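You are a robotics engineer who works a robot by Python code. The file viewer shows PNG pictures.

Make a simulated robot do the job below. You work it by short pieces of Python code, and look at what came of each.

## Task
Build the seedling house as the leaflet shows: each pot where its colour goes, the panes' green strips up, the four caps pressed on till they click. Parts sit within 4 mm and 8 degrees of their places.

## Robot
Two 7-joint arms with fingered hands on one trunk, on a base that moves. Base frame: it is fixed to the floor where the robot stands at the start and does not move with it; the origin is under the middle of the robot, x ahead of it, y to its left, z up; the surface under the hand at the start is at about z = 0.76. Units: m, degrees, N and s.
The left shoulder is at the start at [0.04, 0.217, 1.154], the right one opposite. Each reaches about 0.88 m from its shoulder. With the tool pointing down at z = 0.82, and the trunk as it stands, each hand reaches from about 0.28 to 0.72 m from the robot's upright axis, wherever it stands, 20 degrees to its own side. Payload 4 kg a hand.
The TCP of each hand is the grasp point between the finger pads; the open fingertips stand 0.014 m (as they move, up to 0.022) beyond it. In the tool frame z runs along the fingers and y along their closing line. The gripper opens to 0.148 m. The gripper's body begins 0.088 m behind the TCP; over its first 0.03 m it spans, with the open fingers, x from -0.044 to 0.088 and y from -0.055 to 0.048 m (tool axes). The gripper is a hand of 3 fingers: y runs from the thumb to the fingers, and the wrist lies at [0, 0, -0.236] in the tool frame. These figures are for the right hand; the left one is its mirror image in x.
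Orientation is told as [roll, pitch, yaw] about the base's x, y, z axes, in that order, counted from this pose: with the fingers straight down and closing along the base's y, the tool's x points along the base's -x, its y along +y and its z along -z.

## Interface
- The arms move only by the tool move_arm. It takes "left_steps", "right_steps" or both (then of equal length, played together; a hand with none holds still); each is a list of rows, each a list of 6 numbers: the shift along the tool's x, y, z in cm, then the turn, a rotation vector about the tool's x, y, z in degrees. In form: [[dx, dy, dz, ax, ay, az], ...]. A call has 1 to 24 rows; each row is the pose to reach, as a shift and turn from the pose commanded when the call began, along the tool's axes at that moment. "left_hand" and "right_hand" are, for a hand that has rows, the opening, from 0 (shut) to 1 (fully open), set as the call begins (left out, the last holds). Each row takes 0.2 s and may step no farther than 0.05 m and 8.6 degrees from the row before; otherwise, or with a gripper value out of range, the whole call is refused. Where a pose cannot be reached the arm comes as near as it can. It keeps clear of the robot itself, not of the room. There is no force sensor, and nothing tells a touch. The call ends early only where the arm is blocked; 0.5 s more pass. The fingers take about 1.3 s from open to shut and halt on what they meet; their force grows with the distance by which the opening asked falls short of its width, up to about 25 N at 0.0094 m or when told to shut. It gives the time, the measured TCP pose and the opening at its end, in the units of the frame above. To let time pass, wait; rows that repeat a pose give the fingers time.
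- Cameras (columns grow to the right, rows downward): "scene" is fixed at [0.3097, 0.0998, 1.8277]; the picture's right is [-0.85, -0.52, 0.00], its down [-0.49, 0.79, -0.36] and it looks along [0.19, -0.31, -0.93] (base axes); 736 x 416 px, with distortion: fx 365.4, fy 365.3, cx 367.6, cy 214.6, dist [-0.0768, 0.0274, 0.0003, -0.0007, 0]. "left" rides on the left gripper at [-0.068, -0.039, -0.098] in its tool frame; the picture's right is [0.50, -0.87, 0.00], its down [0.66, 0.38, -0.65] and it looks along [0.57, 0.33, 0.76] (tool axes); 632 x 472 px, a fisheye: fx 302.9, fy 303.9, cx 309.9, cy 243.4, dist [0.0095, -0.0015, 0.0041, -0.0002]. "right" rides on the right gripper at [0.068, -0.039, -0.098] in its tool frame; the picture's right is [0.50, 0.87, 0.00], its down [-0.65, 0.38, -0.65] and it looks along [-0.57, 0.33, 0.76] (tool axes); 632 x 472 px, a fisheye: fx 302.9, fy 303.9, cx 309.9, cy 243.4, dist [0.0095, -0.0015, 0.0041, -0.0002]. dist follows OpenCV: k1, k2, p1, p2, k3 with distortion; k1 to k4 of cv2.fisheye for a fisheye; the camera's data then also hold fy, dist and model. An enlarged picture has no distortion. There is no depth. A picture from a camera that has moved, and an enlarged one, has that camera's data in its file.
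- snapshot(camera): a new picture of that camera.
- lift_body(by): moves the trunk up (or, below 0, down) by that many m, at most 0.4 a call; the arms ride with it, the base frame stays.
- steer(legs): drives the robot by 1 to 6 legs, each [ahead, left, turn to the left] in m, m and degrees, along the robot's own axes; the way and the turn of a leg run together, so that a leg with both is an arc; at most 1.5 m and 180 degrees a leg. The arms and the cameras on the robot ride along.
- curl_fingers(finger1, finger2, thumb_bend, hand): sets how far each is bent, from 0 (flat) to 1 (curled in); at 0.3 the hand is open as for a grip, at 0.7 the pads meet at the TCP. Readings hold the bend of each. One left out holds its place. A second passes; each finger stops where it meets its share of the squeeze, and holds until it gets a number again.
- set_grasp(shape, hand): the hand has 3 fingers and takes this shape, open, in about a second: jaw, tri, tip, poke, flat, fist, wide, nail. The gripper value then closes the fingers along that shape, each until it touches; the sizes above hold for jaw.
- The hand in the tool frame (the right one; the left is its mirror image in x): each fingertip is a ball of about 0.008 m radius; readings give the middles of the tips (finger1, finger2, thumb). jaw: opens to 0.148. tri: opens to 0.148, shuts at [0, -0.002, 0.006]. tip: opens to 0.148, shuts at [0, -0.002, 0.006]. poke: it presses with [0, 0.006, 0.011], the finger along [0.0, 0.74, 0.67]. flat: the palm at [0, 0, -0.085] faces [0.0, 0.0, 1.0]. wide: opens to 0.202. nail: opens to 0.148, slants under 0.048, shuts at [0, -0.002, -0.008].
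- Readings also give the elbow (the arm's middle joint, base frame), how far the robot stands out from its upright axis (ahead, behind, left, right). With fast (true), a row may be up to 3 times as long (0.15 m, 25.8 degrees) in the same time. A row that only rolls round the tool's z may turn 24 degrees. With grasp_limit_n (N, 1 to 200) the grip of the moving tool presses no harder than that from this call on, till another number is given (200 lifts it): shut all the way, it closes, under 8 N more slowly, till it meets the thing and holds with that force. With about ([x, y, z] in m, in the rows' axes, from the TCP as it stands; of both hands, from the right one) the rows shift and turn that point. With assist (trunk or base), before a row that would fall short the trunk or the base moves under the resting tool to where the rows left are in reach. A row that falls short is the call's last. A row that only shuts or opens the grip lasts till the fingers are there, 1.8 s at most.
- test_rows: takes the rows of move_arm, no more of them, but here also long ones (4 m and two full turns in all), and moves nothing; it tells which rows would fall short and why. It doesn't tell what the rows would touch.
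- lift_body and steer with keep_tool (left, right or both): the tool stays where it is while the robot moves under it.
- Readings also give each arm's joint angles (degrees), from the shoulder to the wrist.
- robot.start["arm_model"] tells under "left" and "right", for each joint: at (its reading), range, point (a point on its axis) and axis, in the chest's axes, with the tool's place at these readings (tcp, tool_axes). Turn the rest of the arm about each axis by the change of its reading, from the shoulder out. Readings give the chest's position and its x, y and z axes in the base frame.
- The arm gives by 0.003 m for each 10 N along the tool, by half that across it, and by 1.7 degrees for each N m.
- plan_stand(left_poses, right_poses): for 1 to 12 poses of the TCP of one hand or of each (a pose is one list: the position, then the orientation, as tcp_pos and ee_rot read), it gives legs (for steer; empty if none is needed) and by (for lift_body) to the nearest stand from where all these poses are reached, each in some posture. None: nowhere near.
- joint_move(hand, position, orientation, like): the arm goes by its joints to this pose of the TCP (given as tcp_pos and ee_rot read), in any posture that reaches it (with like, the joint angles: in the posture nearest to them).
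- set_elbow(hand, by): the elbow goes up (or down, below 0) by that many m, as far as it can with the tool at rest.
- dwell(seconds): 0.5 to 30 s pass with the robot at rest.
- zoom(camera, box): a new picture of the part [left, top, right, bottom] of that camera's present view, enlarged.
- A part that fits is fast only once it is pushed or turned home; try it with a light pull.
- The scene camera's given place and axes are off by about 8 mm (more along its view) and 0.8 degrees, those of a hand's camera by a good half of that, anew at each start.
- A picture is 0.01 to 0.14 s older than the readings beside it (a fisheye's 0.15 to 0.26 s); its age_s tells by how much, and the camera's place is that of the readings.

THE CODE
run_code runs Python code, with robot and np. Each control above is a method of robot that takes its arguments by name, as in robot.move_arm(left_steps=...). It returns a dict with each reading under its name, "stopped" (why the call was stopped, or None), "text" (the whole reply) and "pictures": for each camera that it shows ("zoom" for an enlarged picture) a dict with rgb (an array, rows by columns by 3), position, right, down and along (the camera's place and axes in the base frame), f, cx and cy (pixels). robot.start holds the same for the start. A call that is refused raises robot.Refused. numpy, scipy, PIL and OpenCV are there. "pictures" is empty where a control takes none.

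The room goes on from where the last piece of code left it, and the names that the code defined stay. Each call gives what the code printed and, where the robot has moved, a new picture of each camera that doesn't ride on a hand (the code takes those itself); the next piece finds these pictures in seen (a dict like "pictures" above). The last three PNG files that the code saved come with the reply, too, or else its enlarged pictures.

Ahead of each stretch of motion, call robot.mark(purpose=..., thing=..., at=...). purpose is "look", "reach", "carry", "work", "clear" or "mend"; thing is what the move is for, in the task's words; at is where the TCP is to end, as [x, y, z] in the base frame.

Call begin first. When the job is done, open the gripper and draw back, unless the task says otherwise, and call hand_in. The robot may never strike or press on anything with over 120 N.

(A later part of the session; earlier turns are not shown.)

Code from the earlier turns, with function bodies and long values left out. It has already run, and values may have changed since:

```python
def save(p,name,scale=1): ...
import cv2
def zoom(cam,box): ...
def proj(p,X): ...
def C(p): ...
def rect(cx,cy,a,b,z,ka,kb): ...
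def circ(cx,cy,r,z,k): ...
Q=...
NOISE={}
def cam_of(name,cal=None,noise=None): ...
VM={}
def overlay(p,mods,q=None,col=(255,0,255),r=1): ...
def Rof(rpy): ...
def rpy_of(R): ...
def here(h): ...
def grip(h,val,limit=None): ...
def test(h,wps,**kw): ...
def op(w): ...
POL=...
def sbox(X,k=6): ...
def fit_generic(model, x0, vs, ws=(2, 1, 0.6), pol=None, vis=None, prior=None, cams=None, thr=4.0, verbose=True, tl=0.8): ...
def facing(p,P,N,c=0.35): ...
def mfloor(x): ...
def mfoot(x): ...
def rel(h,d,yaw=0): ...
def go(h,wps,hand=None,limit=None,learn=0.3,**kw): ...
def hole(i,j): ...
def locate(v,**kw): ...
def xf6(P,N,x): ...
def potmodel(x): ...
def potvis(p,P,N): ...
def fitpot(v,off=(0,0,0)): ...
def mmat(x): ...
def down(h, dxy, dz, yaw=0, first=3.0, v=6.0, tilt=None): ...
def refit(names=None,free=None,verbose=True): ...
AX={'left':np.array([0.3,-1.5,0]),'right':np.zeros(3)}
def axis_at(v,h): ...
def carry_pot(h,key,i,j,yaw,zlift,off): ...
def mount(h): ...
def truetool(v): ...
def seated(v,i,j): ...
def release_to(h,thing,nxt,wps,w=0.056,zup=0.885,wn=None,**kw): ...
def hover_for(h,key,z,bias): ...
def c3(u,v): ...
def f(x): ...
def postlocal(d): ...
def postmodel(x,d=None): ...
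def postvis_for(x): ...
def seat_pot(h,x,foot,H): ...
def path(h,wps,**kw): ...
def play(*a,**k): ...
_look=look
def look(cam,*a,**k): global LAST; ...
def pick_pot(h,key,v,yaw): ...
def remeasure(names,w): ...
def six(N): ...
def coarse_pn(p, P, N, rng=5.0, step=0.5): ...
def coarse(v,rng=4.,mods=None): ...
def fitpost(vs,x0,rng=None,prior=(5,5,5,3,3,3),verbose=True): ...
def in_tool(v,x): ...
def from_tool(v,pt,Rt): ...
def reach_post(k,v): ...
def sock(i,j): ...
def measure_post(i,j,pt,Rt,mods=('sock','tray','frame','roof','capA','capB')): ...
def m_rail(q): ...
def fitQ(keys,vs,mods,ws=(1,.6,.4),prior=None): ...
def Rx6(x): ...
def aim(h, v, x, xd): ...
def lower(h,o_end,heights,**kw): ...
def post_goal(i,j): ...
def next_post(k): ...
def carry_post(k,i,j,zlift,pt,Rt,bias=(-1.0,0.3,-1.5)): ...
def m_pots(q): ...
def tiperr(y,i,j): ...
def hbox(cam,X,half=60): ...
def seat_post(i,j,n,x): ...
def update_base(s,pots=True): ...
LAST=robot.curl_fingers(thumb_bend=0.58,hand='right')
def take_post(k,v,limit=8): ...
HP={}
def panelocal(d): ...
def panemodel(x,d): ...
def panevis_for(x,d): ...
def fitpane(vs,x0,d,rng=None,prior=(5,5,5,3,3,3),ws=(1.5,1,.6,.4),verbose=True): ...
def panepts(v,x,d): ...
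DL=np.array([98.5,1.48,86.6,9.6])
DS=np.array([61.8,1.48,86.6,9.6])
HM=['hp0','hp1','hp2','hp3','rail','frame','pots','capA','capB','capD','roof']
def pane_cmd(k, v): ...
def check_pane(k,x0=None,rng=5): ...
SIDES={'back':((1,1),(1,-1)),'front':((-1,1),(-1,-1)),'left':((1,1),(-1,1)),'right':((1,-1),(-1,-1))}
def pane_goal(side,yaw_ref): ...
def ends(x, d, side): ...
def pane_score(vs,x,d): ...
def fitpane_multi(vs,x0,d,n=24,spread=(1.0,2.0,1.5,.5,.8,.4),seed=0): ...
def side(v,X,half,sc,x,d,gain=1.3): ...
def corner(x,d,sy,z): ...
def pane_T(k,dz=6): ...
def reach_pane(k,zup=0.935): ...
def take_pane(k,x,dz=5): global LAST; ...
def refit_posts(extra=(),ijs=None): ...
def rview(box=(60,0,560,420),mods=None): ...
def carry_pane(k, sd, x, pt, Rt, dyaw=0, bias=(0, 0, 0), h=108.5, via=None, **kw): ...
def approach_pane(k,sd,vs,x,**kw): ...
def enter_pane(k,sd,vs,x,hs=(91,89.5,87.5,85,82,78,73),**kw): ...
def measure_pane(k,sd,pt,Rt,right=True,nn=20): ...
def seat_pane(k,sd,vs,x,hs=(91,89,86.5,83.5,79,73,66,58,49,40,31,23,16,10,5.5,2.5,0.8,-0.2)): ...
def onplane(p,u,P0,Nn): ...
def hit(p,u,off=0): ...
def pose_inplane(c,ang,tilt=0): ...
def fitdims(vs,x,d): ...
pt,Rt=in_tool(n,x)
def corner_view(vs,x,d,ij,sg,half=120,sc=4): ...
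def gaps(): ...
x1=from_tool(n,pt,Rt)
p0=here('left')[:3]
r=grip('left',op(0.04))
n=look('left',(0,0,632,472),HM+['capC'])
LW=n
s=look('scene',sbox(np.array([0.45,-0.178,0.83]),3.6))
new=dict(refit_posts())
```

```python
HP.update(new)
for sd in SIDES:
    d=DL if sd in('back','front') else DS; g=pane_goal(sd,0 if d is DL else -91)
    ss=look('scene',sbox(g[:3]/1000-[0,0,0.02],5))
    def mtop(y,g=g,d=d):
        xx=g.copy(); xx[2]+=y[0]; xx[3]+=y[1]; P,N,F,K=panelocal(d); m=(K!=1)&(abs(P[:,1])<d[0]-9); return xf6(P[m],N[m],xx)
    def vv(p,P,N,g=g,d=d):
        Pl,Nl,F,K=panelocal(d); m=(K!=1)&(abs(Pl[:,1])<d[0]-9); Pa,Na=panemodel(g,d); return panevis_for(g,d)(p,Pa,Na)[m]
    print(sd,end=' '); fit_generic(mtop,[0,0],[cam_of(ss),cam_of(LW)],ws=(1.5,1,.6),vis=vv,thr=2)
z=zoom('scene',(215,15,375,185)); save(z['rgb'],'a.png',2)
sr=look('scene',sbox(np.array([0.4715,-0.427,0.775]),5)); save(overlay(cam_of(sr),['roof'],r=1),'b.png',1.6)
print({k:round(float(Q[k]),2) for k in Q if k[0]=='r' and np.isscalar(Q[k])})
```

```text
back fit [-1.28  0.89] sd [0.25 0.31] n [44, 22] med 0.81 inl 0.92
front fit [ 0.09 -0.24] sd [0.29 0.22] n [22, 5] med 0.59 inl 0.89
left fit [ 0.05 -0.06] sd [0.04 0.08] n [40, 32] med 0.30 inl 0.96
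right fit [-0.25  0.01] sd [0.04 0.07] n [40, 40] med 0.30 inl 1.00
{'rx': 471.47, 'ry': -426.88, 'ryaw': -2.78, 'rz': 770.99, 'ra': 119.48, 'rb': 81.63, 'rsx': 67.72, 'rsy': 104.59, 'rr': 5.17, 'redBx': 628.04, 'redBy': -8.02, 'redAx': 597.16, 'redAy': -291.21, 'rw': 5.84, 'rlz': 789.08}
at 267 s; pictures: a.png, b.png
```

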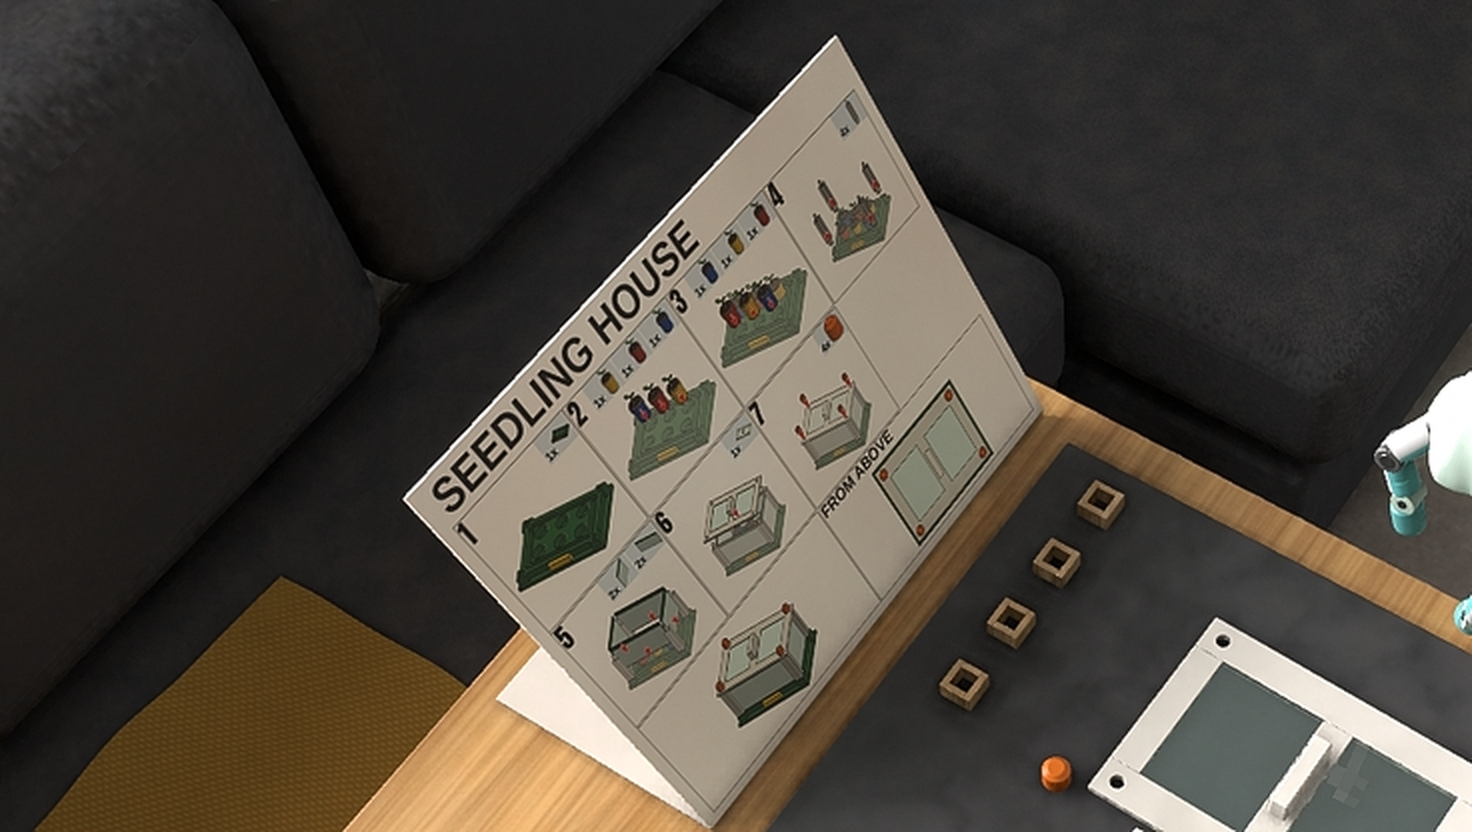

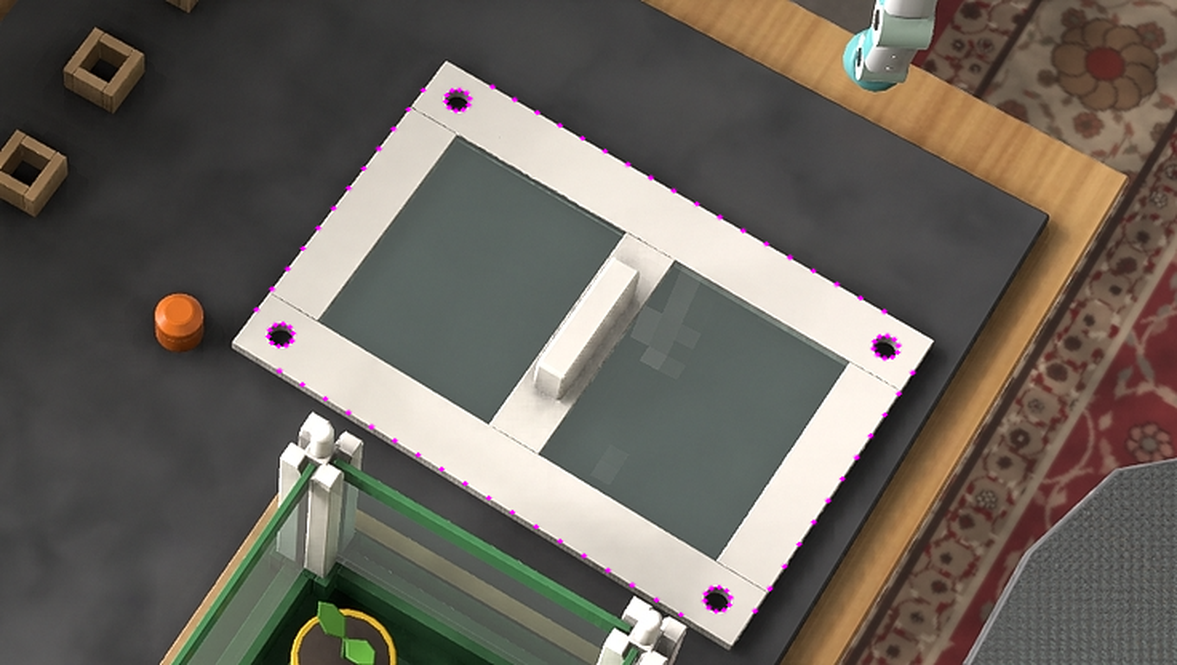

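```python
def boxlocal(a,b,h):
    P=[];N=[];F=[];ex,ey,ez=np.eye(3)
    for s in(1,-1):
        for u in np.linspace(-.9,.9,12):
            P.append([s*a,u*b,h]);N.append(np.r_[s*ex,ey]);F.append(np.r_[s*ex,ez])
            P.append([s*a,u*b,0]);N.append(np.r_[s*ex,ey]);F.append(np.r_[s*ex,s*ex])
        for u in(-.5,0,.5):
            P.append([u*a,s*b,h]);N.append(np.r_[s*ey,ex]);F.append(np.r_[s*ey,ez])
            P.append([u*a,s*b,0]);N.append(np.r_[s*ey,ex]);F.append(np.r_[s*ey,s*ey])
        for t in(1,-1):
            for u in(.25,.5,.75): P.append([s*a,t*b,u*h]);N.append(np.r_[(s*ex+t*ey)/2**.5,ez]);F.append(np.r_[s*ex,t*ey])
    return np.array(P,float),np.array(N),np.array(F)
XR=np.array([Q['rx'],Q['ry'],Q['rz'],0,0,Q['ryaw']])
def hvis(p,P,N):
    F=boxlocal(6,38,18)[2];R=Rx6(XR);v=np.array(p['position'])-P
    return ((F[:,:3]@R.T*v).sum(1)>0)|((F[:,3:]@R.T*v).sum(1)>0)
def hm(y): 
    P,N,F=boxlocal(*y[:3]); return xf6(P+[y[3],y[4],0],N,XR)
vv=['L129','L125',sr]
y=fit_generic(hm,[6,34,18,0,0],[cam_of(v) for v in vv],ws=(3,2,1,.6),vis=hvis,thr=2)
ims=[]
for v in vv:
    p=cam_of(v);P,N=hm(y);im=overlay(p,[P[hvis(p,P,N)]],r=1);u=proj(p,XR[:3]/1000+[0,0,.01])[0].astype(int);hh=300 if v[0]=='L' else 75
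    im=np.pad(im,((hh,hh),(hh,hh),(0,0)))[u[1]:u[1]+2*hh,u[0]:u[0]+2*hh]; ims.append(cv2.resize(im,(600,600)))
save(np.hstack(ims),'a.png',0.9)
```

```text
fit [ 6.2  29.68 21.65  0.53  1.04] sd [0.04 0.1  0.26 0.04 0.11] n [41, 49, 54] med 0.91 inl 0.74
at 267 s; pictures: a.png
```

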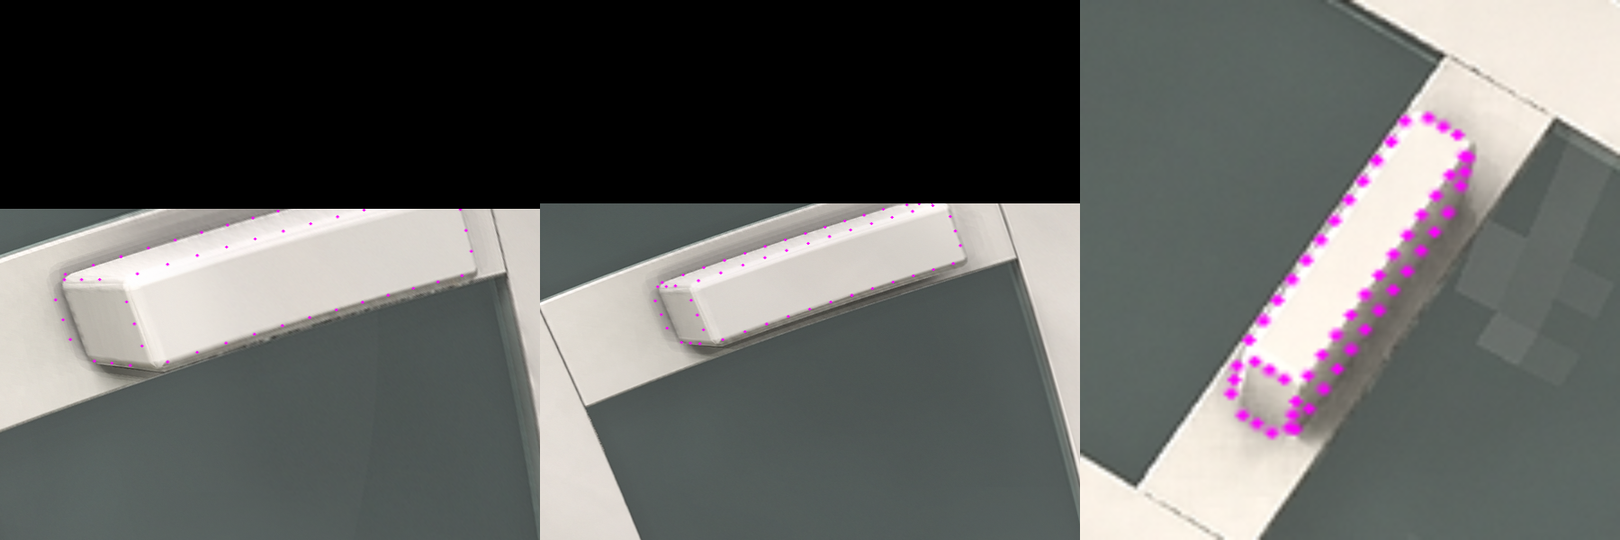

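```python
HD=(6.0,29.5,22.3)
def rooflocal():
    parts=[rect(0,0,Q['ra'],Q['rb'],0,24,16)]
    for i in(-1,1):
        for j in(-1,1): parts.append(circ(i*Q['rsy'],j*Q['rsx'],Q['rr'],0,14))
    return np.vstack([p[0] for p in parts]),np.vstack([p[1] for p in parts])
def roofmodel(x): return xf6(*rooflocal(),np.array(x))
def fitroof(vs,x0,rng=None,prior=(5,5,5,3,3,3),ws=(1.5,1,.6,.4),verbose=True):
    ps=[cam_of(v) for v in vs]; x0=np.array(x0,float)
    if rng: P,N=roofmodel(x0); x0[:3]+=coarse_pn(ps[0],P,N,rng)
    return fit_generic(roofmodel,x0,ps,ws=ws,prior=prior,pol=POL.get('roofl'),verbose=verbose)
print(POL.get('roof'))
yw=XR[5]+90; Rg=Rof([0,0,yw]); TG=(XR[:3]+[0,0,18]-Rg@(AX['right']+[0,-4.5,0]))/1000; print(TG,yw)
test('right',[([TG[0],TG[1],0.86],yw),(TG,yw),([TG[0],TG[1],0.935],yw),([0.49,-0.30,0.935],140),([0.45,-0.18,0.935],178.9),([0.45,-0.18,0.90],178.9)])
robot.mark(purpose='reach',thing='roof',at=[float(a) for a in TG])
go('right',[([TG[0],TG[1],0.885],yw),([TG[0],TG[1],0.825],yw)],hand=op(0.05),learn=0,blend=0.04,vend=0.008)
n=look('right',(0,0,632,472),['roof','capD','hp2','hp3','frame']); locate(n)
T,R=truetool(n); print((T*1000).round(1),rpy_of(R).round(2)); pt,Rt=in_tool(n,XR); print('roof in tool',(pt-AX['right']).round(2))
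save(overlay(cam_of(n),['roof','capD'],r=2),'a.png',0.4)
```

```text
[-1. -1. -1. -1. -1. -1. -1. -1. -1. -1. -1. -1. -1. -1. -1. -1. -1. -1. -1. -1. -1. -1. -1. -1. -1. -1. -1. -1. -1. -1. -1. -1. -1. -1. -1. -1. -1. -1. -1.
 -1. -1. -1. -1. -1. -1. -1. -1. -1. -1. -1. -1. -1. -1. -1. -1. -1. -1. -1. -1. -1.  1.  1.  1.  1.  1.  1.  1.  1.  1.  1.  1.  1.  1.  1.  1.  1.  1.  1.
  1.  1.  1.  1.  1.  1.  1.  1.  1.  1.  1.  1.  1.  1.  1.  1.  1.  1.  1.  1.  1.  1.]
[ 0.4676 -0.4281  0.789 ] 87.22024004914492
22 every row is in reach
right fingertips at the last pose, as now bent (base frame): [[0.484, -0.201, 0.893], [0.414, -0.201, 0.893], [0.45, -0.14, 0.894]]
right t=268.4 tcp [ 0.4656 -0.4267  0.8245] [0.0, 0.3, 87.2] err mm [-2.   1.4 -0.5] deg [-0.3   0.01 -0.02] w 0.0516 stopped: None
R185 offset [-1.78  1.22 -1.46  0.05  0.01 -0.02] n 131 med 0.47 inl 0.85
  true - read (world mm) [1.6  0.79 1.89]
[ 468.  -426.   825.2] [-0.05  0.28 87.11]
roof in tool [ 1.83 -4.19 54.25]
at 269 s; pictures: scene, a.png
```

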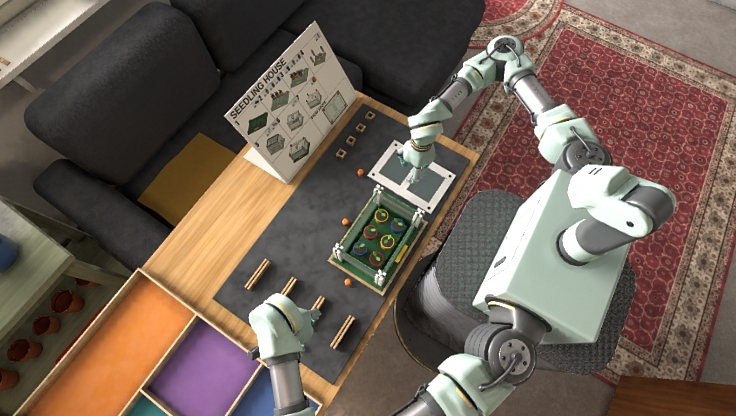

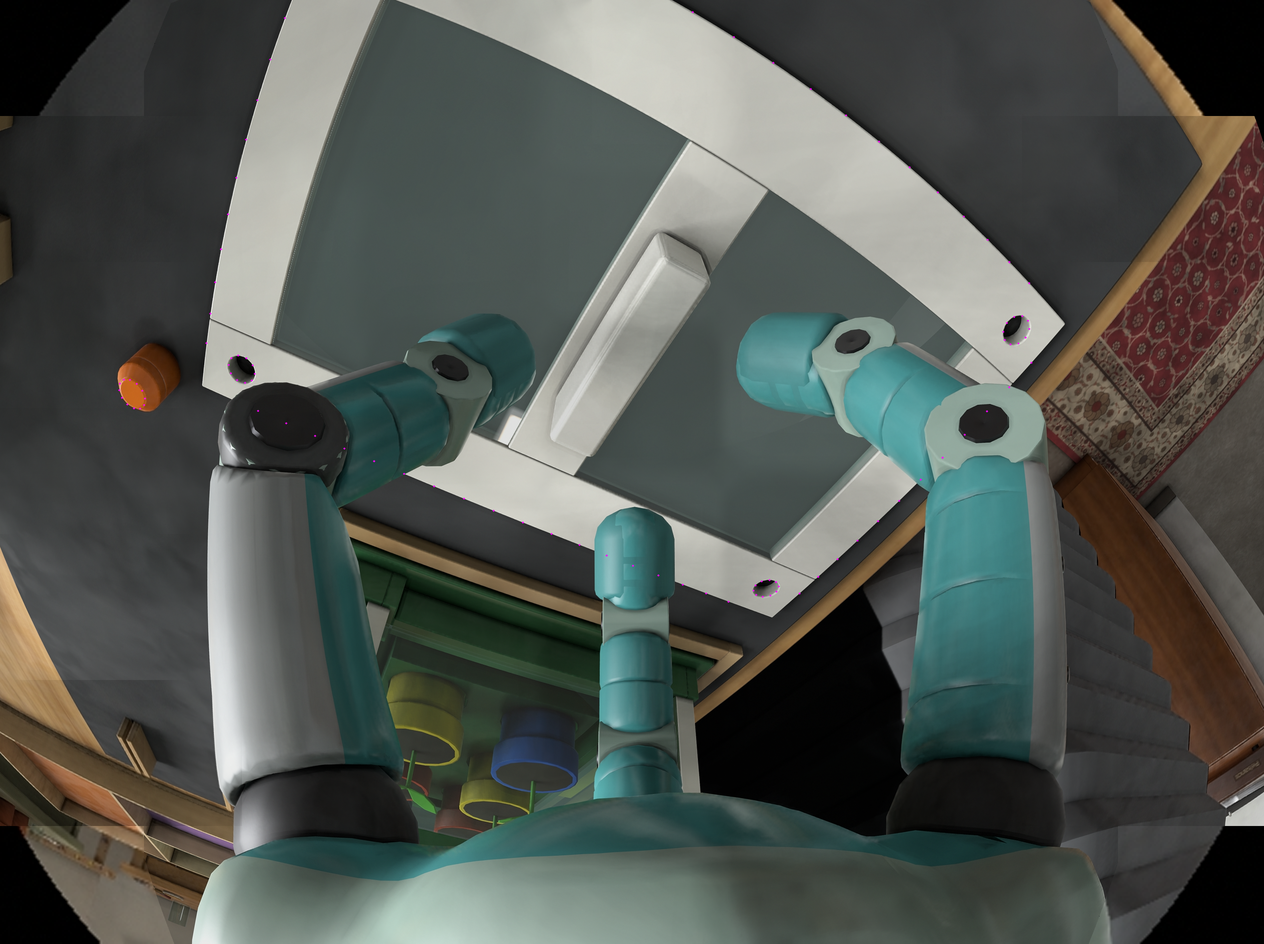

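```python
Pl,Nl=rooflocal(); POL['roofl']=np.r_[-np.ones(80),np.ones(56)]
e=pt-AX['right']-[0,-4.5,18]; dw=R@e; print(dw.round(2))
down('right',dw[:2],-dw[2],first=6,v=9)
r=grip('right',0,18); print(r['right_fingertips'],r['right_bend'],r['right_width'])
n=look('right',(0,0,632,472),['capD','hp2','hp3','frame','roof']); locate(n)
s=look('scene',sbox(np.array([0.4715,-0.427,0.775]),5))
x=fitroof([s],XR,prior=(3,3,.2,.3,.3,3)); x=fitroof([n,s],x)
pt,Rt=in_tool(n,x); print('roof in tool',(pt-AX['right']).round(2))
save(overlay(cam_of(n),[roofmodel(x)[0]],r=3),'a.png',0.35)
```

```text
[ -0.38  -1.99 -36.24]
right t=270.3 tcp [ 0.4666 -0.4305  0.7882] [0.1, 0.3, 87.2] err mm [-0.6 -0.4 -0.6] deg [-0.29  0.11 -0.02] w 0.0516 stopped: None
right t=272.3 tcp [ 0.4644 -0.4298  0.7904] [0.1, 0.1, 87.2] err mm [-2.8  0.3  1.6] deg [-0.1   0.1  -0.02] w 0.0185 stopped: None
[[0.0171, 0.0094, 0.0062], [-0.0126, 0.0102, 0.0081], [0.0001, -0.021, 0.0066]] [0.63, 0.65, 0.64] 0.0185
R186 offset [-1.03  3.33  1.42 -0.05  0.   -0.02] n 83 med 0.23 inl 0.78
  true - read (world mm) [-0.65  3.55  1.08]
fit [ 473.9  -428.55  771.02    0.02    0.01   -2.64] sd [0.06 0.11 0.19 0.07 0.09 0.04] n [133] med 0.12 inl 0.96
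fit [ 473.68 -428.1   772.14   -0.12    0.23   -2.67] sd [0.05 0.05 0.07 0.05 0.04 0.03] n [51, 133] med 0.38 inl 0.90
roof in tool [ 1.17 -7.78 16.4 ]
at 273 s; pictures: scene, a.png
```

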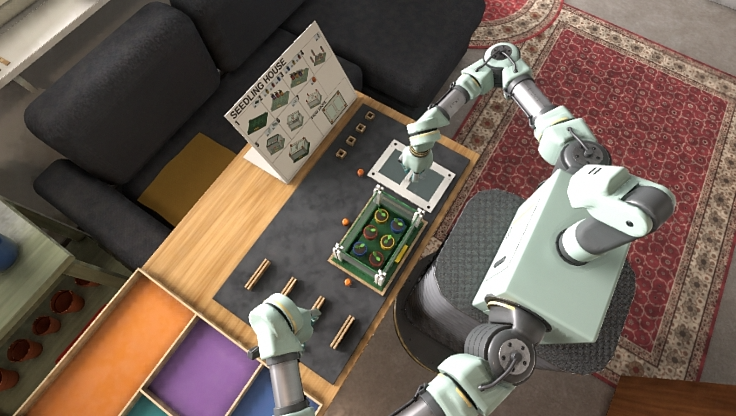

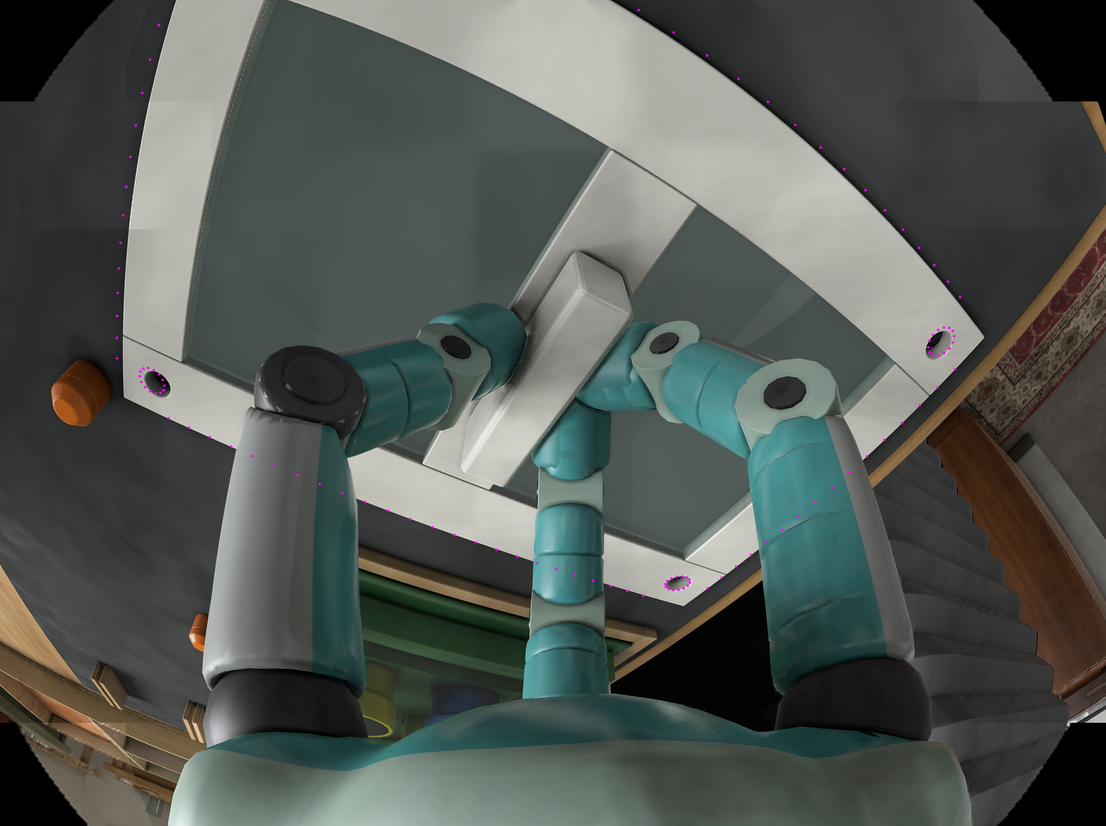

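```python
Q['rx'],Q['ry'],Q['ryaw']=473.9,-428.55,-2.64; XR=np.array([473.9,-428.55,771.0,0,0,-2.64])
VM[n]=['roof','capD','frame']; locate(n); x=fitroof([n],XR); pt,Rt=in_tool(n,x); print('roof in tool',(pt-AX['right']).round(2))
HM=[k for k in HM if k!='roof']
def roof_goal():
    ijs=[(1,1),(-1,1),(-1,-1),(1,-1)]; A=np.array([[i*Q['rsx'],j*Q['rsy']] for i,j in ijs]); B=np.array([HP[ij][:2] for ij in ijs]); c=B.mean(0); B=B-c
    th=np.arctan2((A[:,0]*B[:,1]-A[:,1]*B[:,0]).sum(),(A*B).sum()); return np.r_[c,882.6,0,0,np.degrees(th)+90]
g=roof_goal(); print(g.round(2))
Rg=Rx6(g)@Rt.T; ori=rpy_of(Rg); ori[2]%=360
t=(g[:3]+[0,0,24]-Rg@pt-[1.5,2.5,1])/1000; print(t,ori); o=here('right')
robot.mark(purpose='carry',thing='roof',at=[float(t[0]),float(t[1]),float(t[2]-0.024)])
zt=t[2]+0.012
r=play('right',np.array([rel('right',[0,0,z]) for z in(3,9,18)])); print(r['right_fingertips'],r['right_width'])
n=look('right',(0,0,632,472),[],name='tmp'); NOISE.pop('tmp',None); x0=from_tool('tmp',pt,Rt); x=fitroof(['tmp'],x0,rng=3,ws=(3,2,1,.6)); print(x0.round(2))
save(overlay(cam_of('tmp'),[roofmodel(x)[0]],r=3),'a.png',0.3)
```

```text
R186 offset [-2.44  1.34 -0.27 -0.06  0.04 -0.12] n 91 med 0.24 inl 0.89
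  true - read (world mm) [1.79 1.86 1.07]
fit [ 473.84 -428.6   771.      0.02   -0.04   -2.68] sd [0.08 0.04 0.03 0.03 0.04 0.03] n [95] med 0.20 inl 0.93
roof in tool [ 0.06 -5.51 17.55]
[ 449.61 -178.52  882.6     0.      0.     88.95]
[ 0.4493 -0.1859  0.9232] [  0.0196   0.2737 178.7908]
right t=274.1 tcp [ 0.4663 -0.4309  0.8048] [0.0, 0.3, 87.1] err mm [-0.9 -0.8 -2. ] deg [-0.3   0.01 -0.12] w 0.0177 stopped: None
[[0.0083, 0.0063, 0.0033], [-0.0032, 0.0063, 0.0033], [-0.0006, -0.0187, 0.0052]] 0.0177
fit [ 472.31 -432.04  786.47    0.19    1.76    0.03] sd [0.07 0.04 0.03 0.03 0.04 0.03] n [97] med 0.18 inl 0.94
[ 472.3  -431.62  786.61   -0.01   -0.03   -2.84]
at 275 s; pictures: scene, a.png
```

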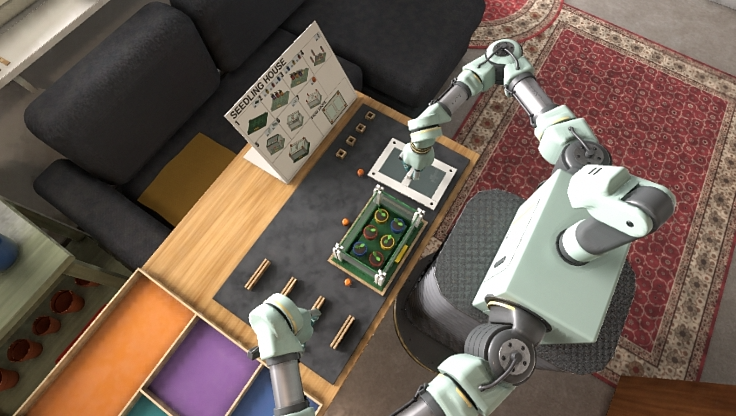

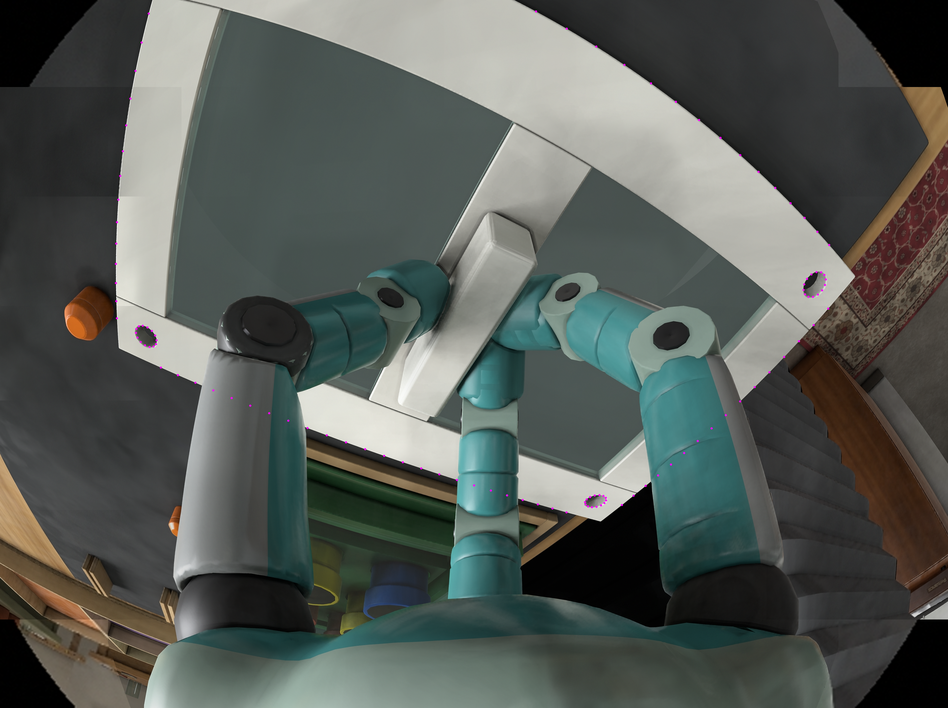

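```python
pt,Rt=in_tool('tmp',x); Rg=Rx6(g)@Rt.T; ori=rpy_of(Rg); ori[2]%=360
t=(g[:3]+[0,0,25]-Rg@pt-[1.5,2.5,1])/1000; print(t,ori); o=here('right'); zt=t[2]+0.015
go('right',[([o[0]+0.012,o[1],zt],o[3:]),([0.49,-0.30,zt],(o[3:]+ori)/2),([t[0],t[1],zt],ori),(t,ori)],blend=[0.03,0.06,0.02],learn=0,vstart=0.012,vend=0.006,acc=0.008,vmax=0.04,wmax=7)
print(LAST['right_fingertips'],LAST['right_width'])
def measure_roof(pt,Rt,rng=4):
    n=look('right',(0,0,632,472),['hp0','hp1','hp2','hp3','frame','capA','capB','capD']); locate(n)
    ss=[look('scene',sbox(np.array([0.45,yy,0.89]),5.5)) for yy in(-0.075,-0.283)]
    x0=from_tool(n,pt,Rt); x=fitroof([n],x0,rng=rng,ws=(3,2,1,.6)); print(x0.round(2))
    x=fitroof([n]+ss,x); g=roof_goal()
    for ij in HP:
        h=x[:3]+Rx6(x)@[ij[1]*Q['rsy'],-ij[0]*Q['rsx'],0]; print(ij,'hole - pin',(h[:2]-HP[ij][:2]).round(2),'above seat %.1f'%(h[2]-g[2]))
    save(overlay(cam_of(n),[roofmodel(x)[0],'capA','capB','frame'],r=2),'a.png',0.4)
    save(np.vstack([overlay(cam_of(v),[roofmodel(x)[0]],r=1) for v in ss]),'b.png',1.3)
    return [n]+ss,x
vs,x=measure_roof(pt,Rt)
```

```text
[ 0.4485 -0.1865  0.9241] [ -1.7793   0.3742 175.9177]
right t=279.0 tcp [ 0.4475 -0.1856  0.9248] [-1.9, 0.3, 176.0] err mm [-1.   0.9  0.7] deg [0.13 0.07 0.08] w 0.0173 stopped: None
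[[0.0076, 0.0045, 0.0013], [-0.0039, 0.0058, 0.003], [0.0001, -0.0179, 0.0058]] 0.0173
R189 offset [-1.79 -0.86 -1.33 -0.05  0.02 -0.02] n 272 med 0.62 inl 0.78
  true - read (world mm) [0.58 2.26 0.52]
fit [ 449.27 -177.97  905.95   -0.35    0.26   89.26] sd [0.04 0.07 0.03 0.03 0.04 0.03] n [96] med 0.21 inl 0.94
[ 449.15 -178.78  906.21    0.14   -0.1    88.99]
fit [ 449.27 -177.95  905.94   -0.35    0.26   89.24] sd [0.03 0.05 0.03 0.03 0.02 0.02] n [96, 70, 49] med 0.33 inl 0.87
(1, 1) hole - pin [-0.92  0.91] above seat 23.3
(-1, 1) hole - pin [-0.82  0.24] above seat 22.5
(-1, -1) hole - pin [0.39 0.21] above seat 23.4
(1, -1) hole - pin [-0.01  0.93] above seat 24.2
at 280 s; pictures: scene, a.png, b.png
```

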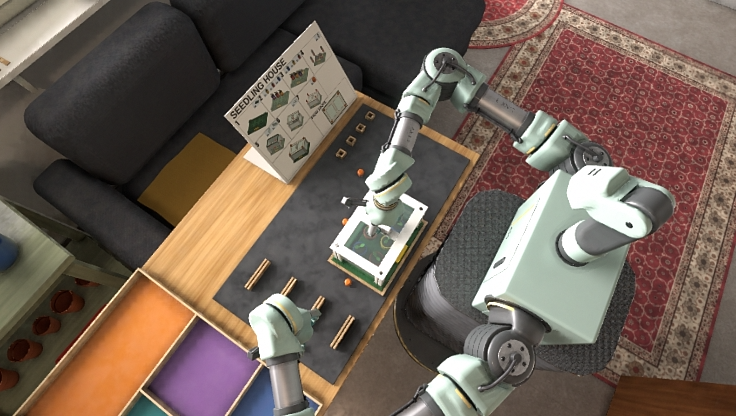

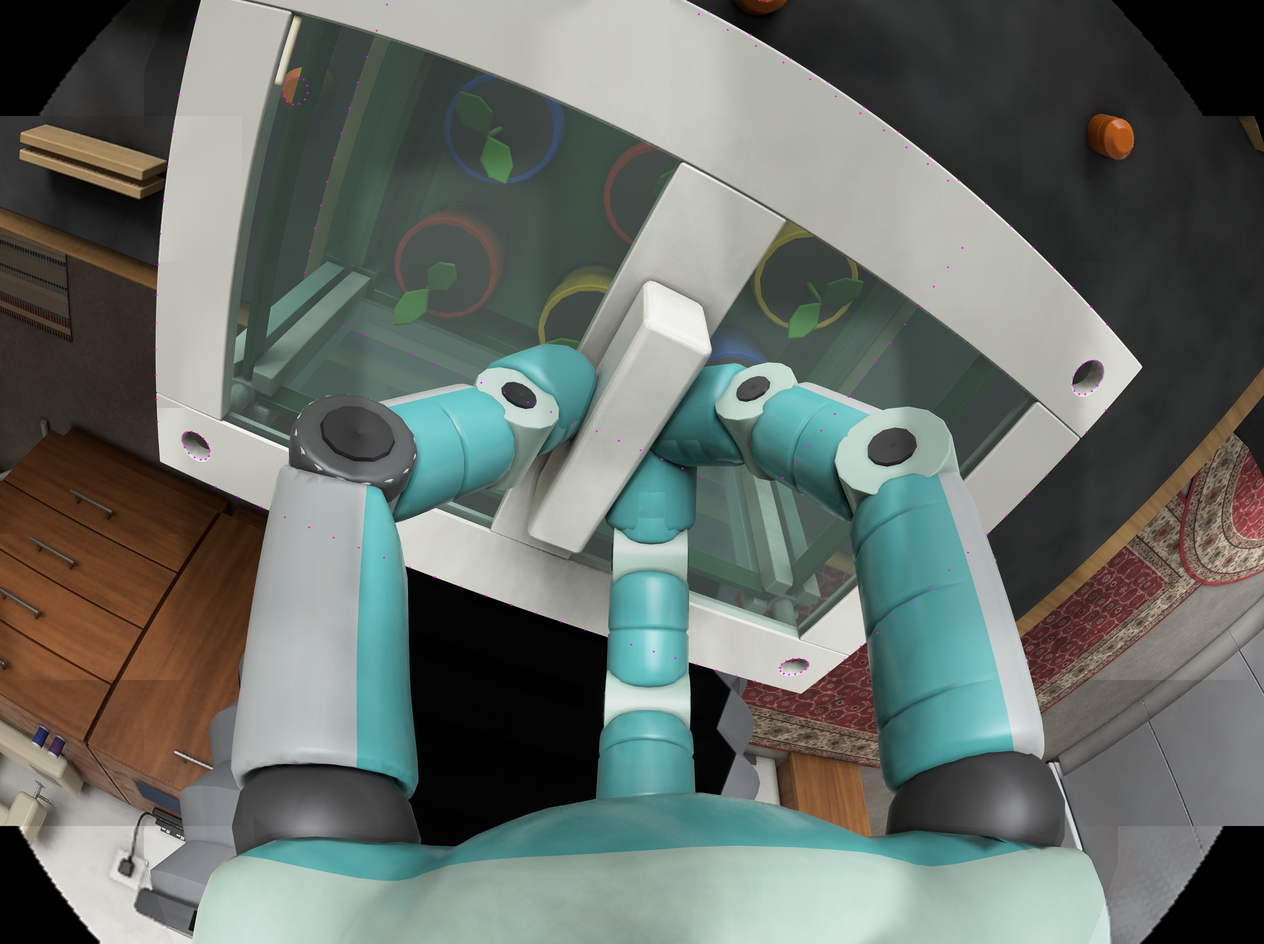

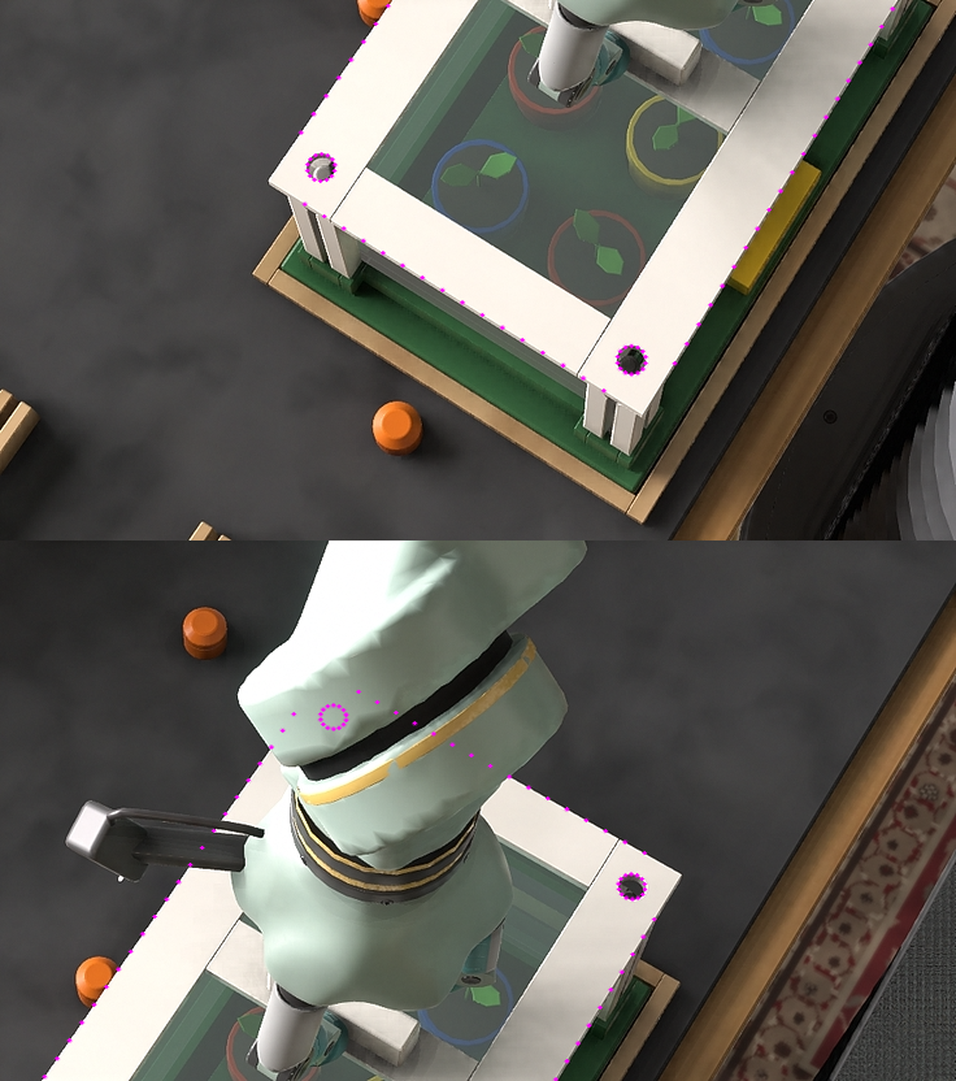

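```python
g=roof_goal(); oe=aim('right',vs[0],x,g); pt,Rt=in_tool(vs[0],x); print(oe.round(4))
robot.mark(purpose='carry',thing='roof',at=[float(a) for a in oe[:3]])
lower('right',oe,[21,18,15.5,13,10,7])
vs,x=measure_roof(pt,Rt,rng=2)
l=_look('left',(290,300,470,450)); save(cam_of(l)['rgb'],'a.png',0.9)
```

```text
[  0.4489  -0.1871   0.9008  -2.0219   0.0144 175.6264]
right t=281.1 tcp [ 0.4486 -0.1869  0.9078] [-2.3, 0.0, 175.9] err mm [-0.3  0.2  0. ] deg [ 0.28 -0.01  0.27] w 0.0173 stopped: None
R192 offset [ 0.02 -2.58 -0.47 -0.05 -0.11  0.  ] n 253 med 0.53 inl 0.78
  true - read (world mm) [ 2.04  1.02 -1.29]
fit [ 450.46 -178.72  890.31   -0.3    -0.36   88.98] sd [0.04 0.08 0.03 0.03 0.04 0.03] n [88] med 0.07 inl 0.90
[ 450.46 -178.9   890.25   -0.03   -0.12   89.17]
fit [ 450.4  -178.56  890.29   -0.33   -0.3    89.01] sd [0.03 0.05 0.03 0.03 0.02 0.02] n [86, 72, 49] med 0.31 inl 0.88
(1, 1) hole - pin [0.61 0.02] above seat 8.6
(-1, 1) hole - pin [ 0.73 -0.11] above seat 7.8
(-1, -1) hole - pin [ 1.12 -0.13] above seat 6.8
(1, -1) hole - pin [0.71 0.06] above seat 7.5
at 282 s; pictures: scene, b.png, a.png
```

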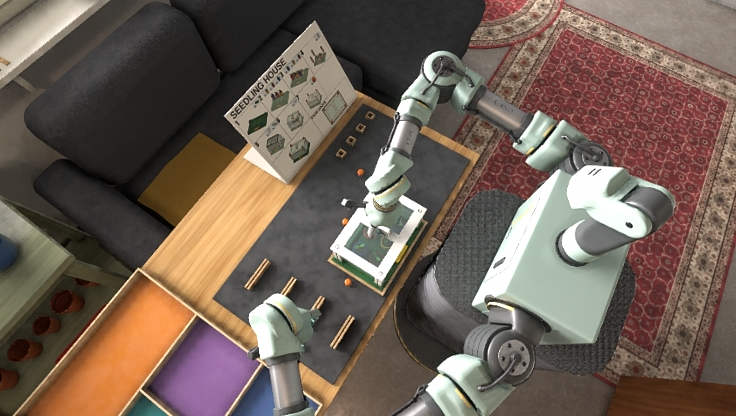

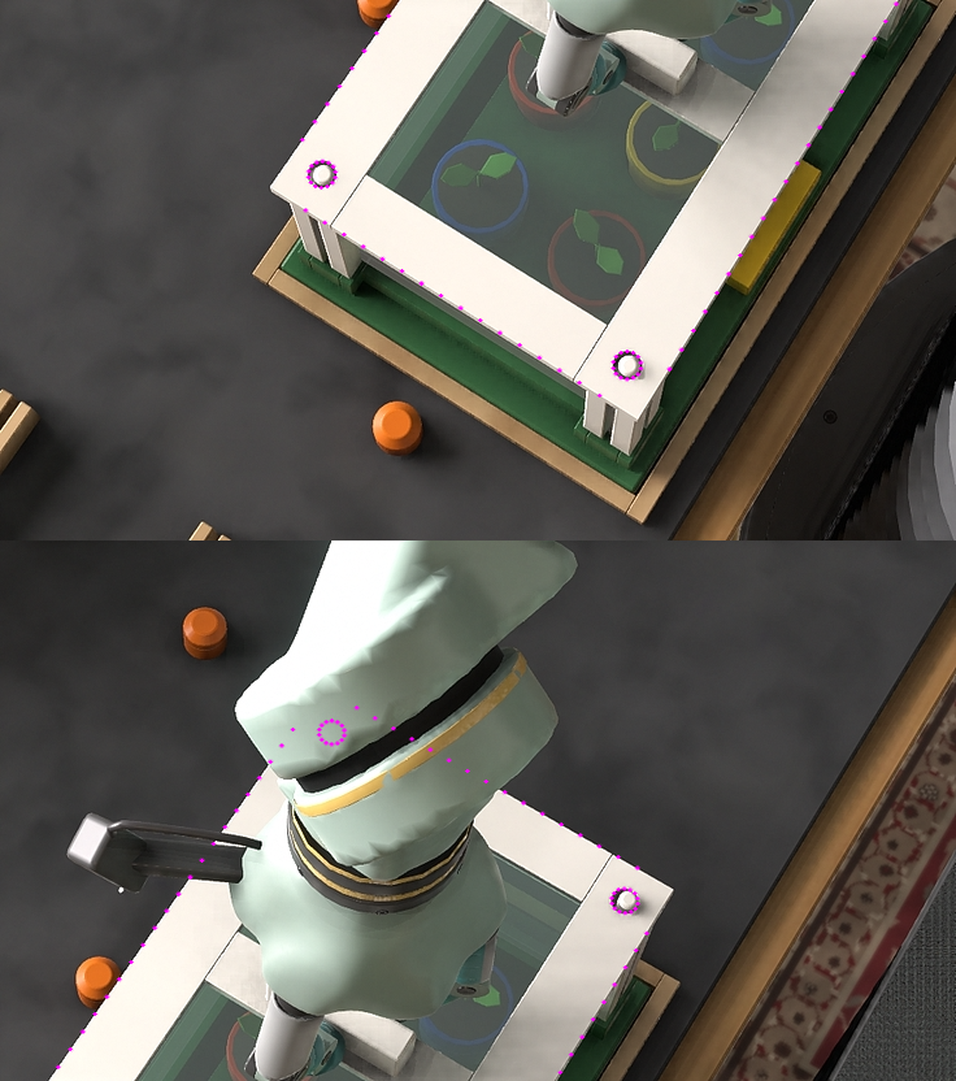

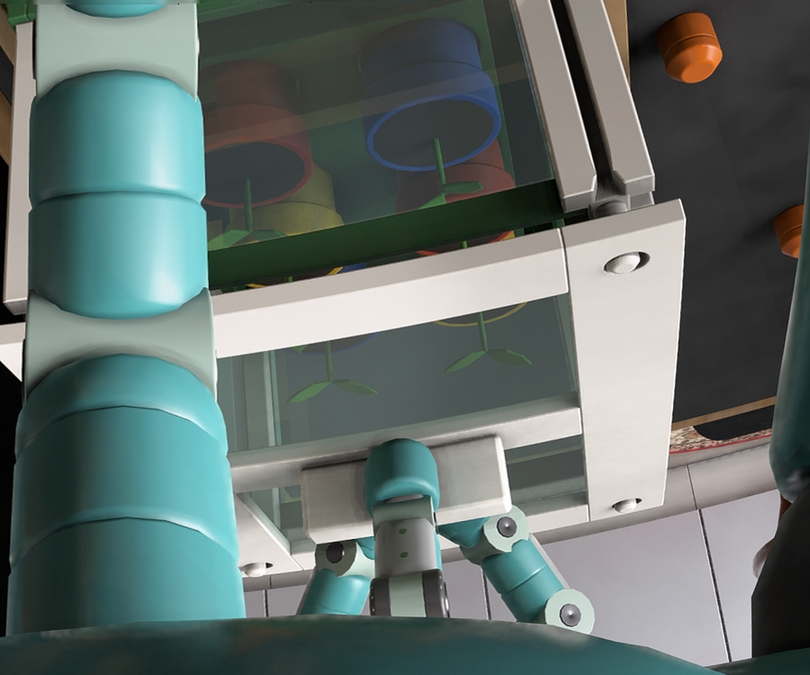

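```python
pt,Rt=in_tool(vs[0],x)
play('right',np.array([rel('right',[-0.7*min(1,z/4),0,-z]) for z in(2.5,5,7,8.2)]))
vs,x=measure_roof(pt,Rt,rng=2)
l=_look('left',(290,300,470,450)); save(cam_of(l)['rgb'],'a.png',0.9)
```

```text
right t=282.6 tcp [ 0.4482 -0.1867  0.9006] [-2.3, -0.1, 175.9] err mm [-0.   0.4  1. ] deg [0.29 0.09 0.27] w 0.0169 stopped: None
R196 offset [-2.53 -1.46 -2.32 -0.03  0.11 -0.05] n 256 med 0.48 inl 0.77
  true - read (world mm) [1.26 3.39 0.93]
fit [ 449.55 -178.96  882.66    0.08    0.02   89.09] sd [0.07 0.1  0.03 0.04 0.05 0.04] n [87] med 0.21 inl 0.87
[ 449.44 -178.74  882.61   -0.37   -0.22   89.09]
fit [ 449.46 -178.86  882.64    0.05    0.07   89.11] sd [0.03 0.05 0.03 0.03 0.03 0.02] n [87, 72, 45] med 0.34 inl 0.84
(1, 1) hole - pin [-0.5  -0.16] above seat -0.2
(-1, 1) hole - pin [-0.39 -0.52] above seat -0.0
(-1, -1) hole - pin [ 0.34 -0.54] above seat 0.2
(1, -1) hole - pin [-0.06 -0.13] above seat 0.1
at 283 s; pictures: scene, b.png, a.png
```

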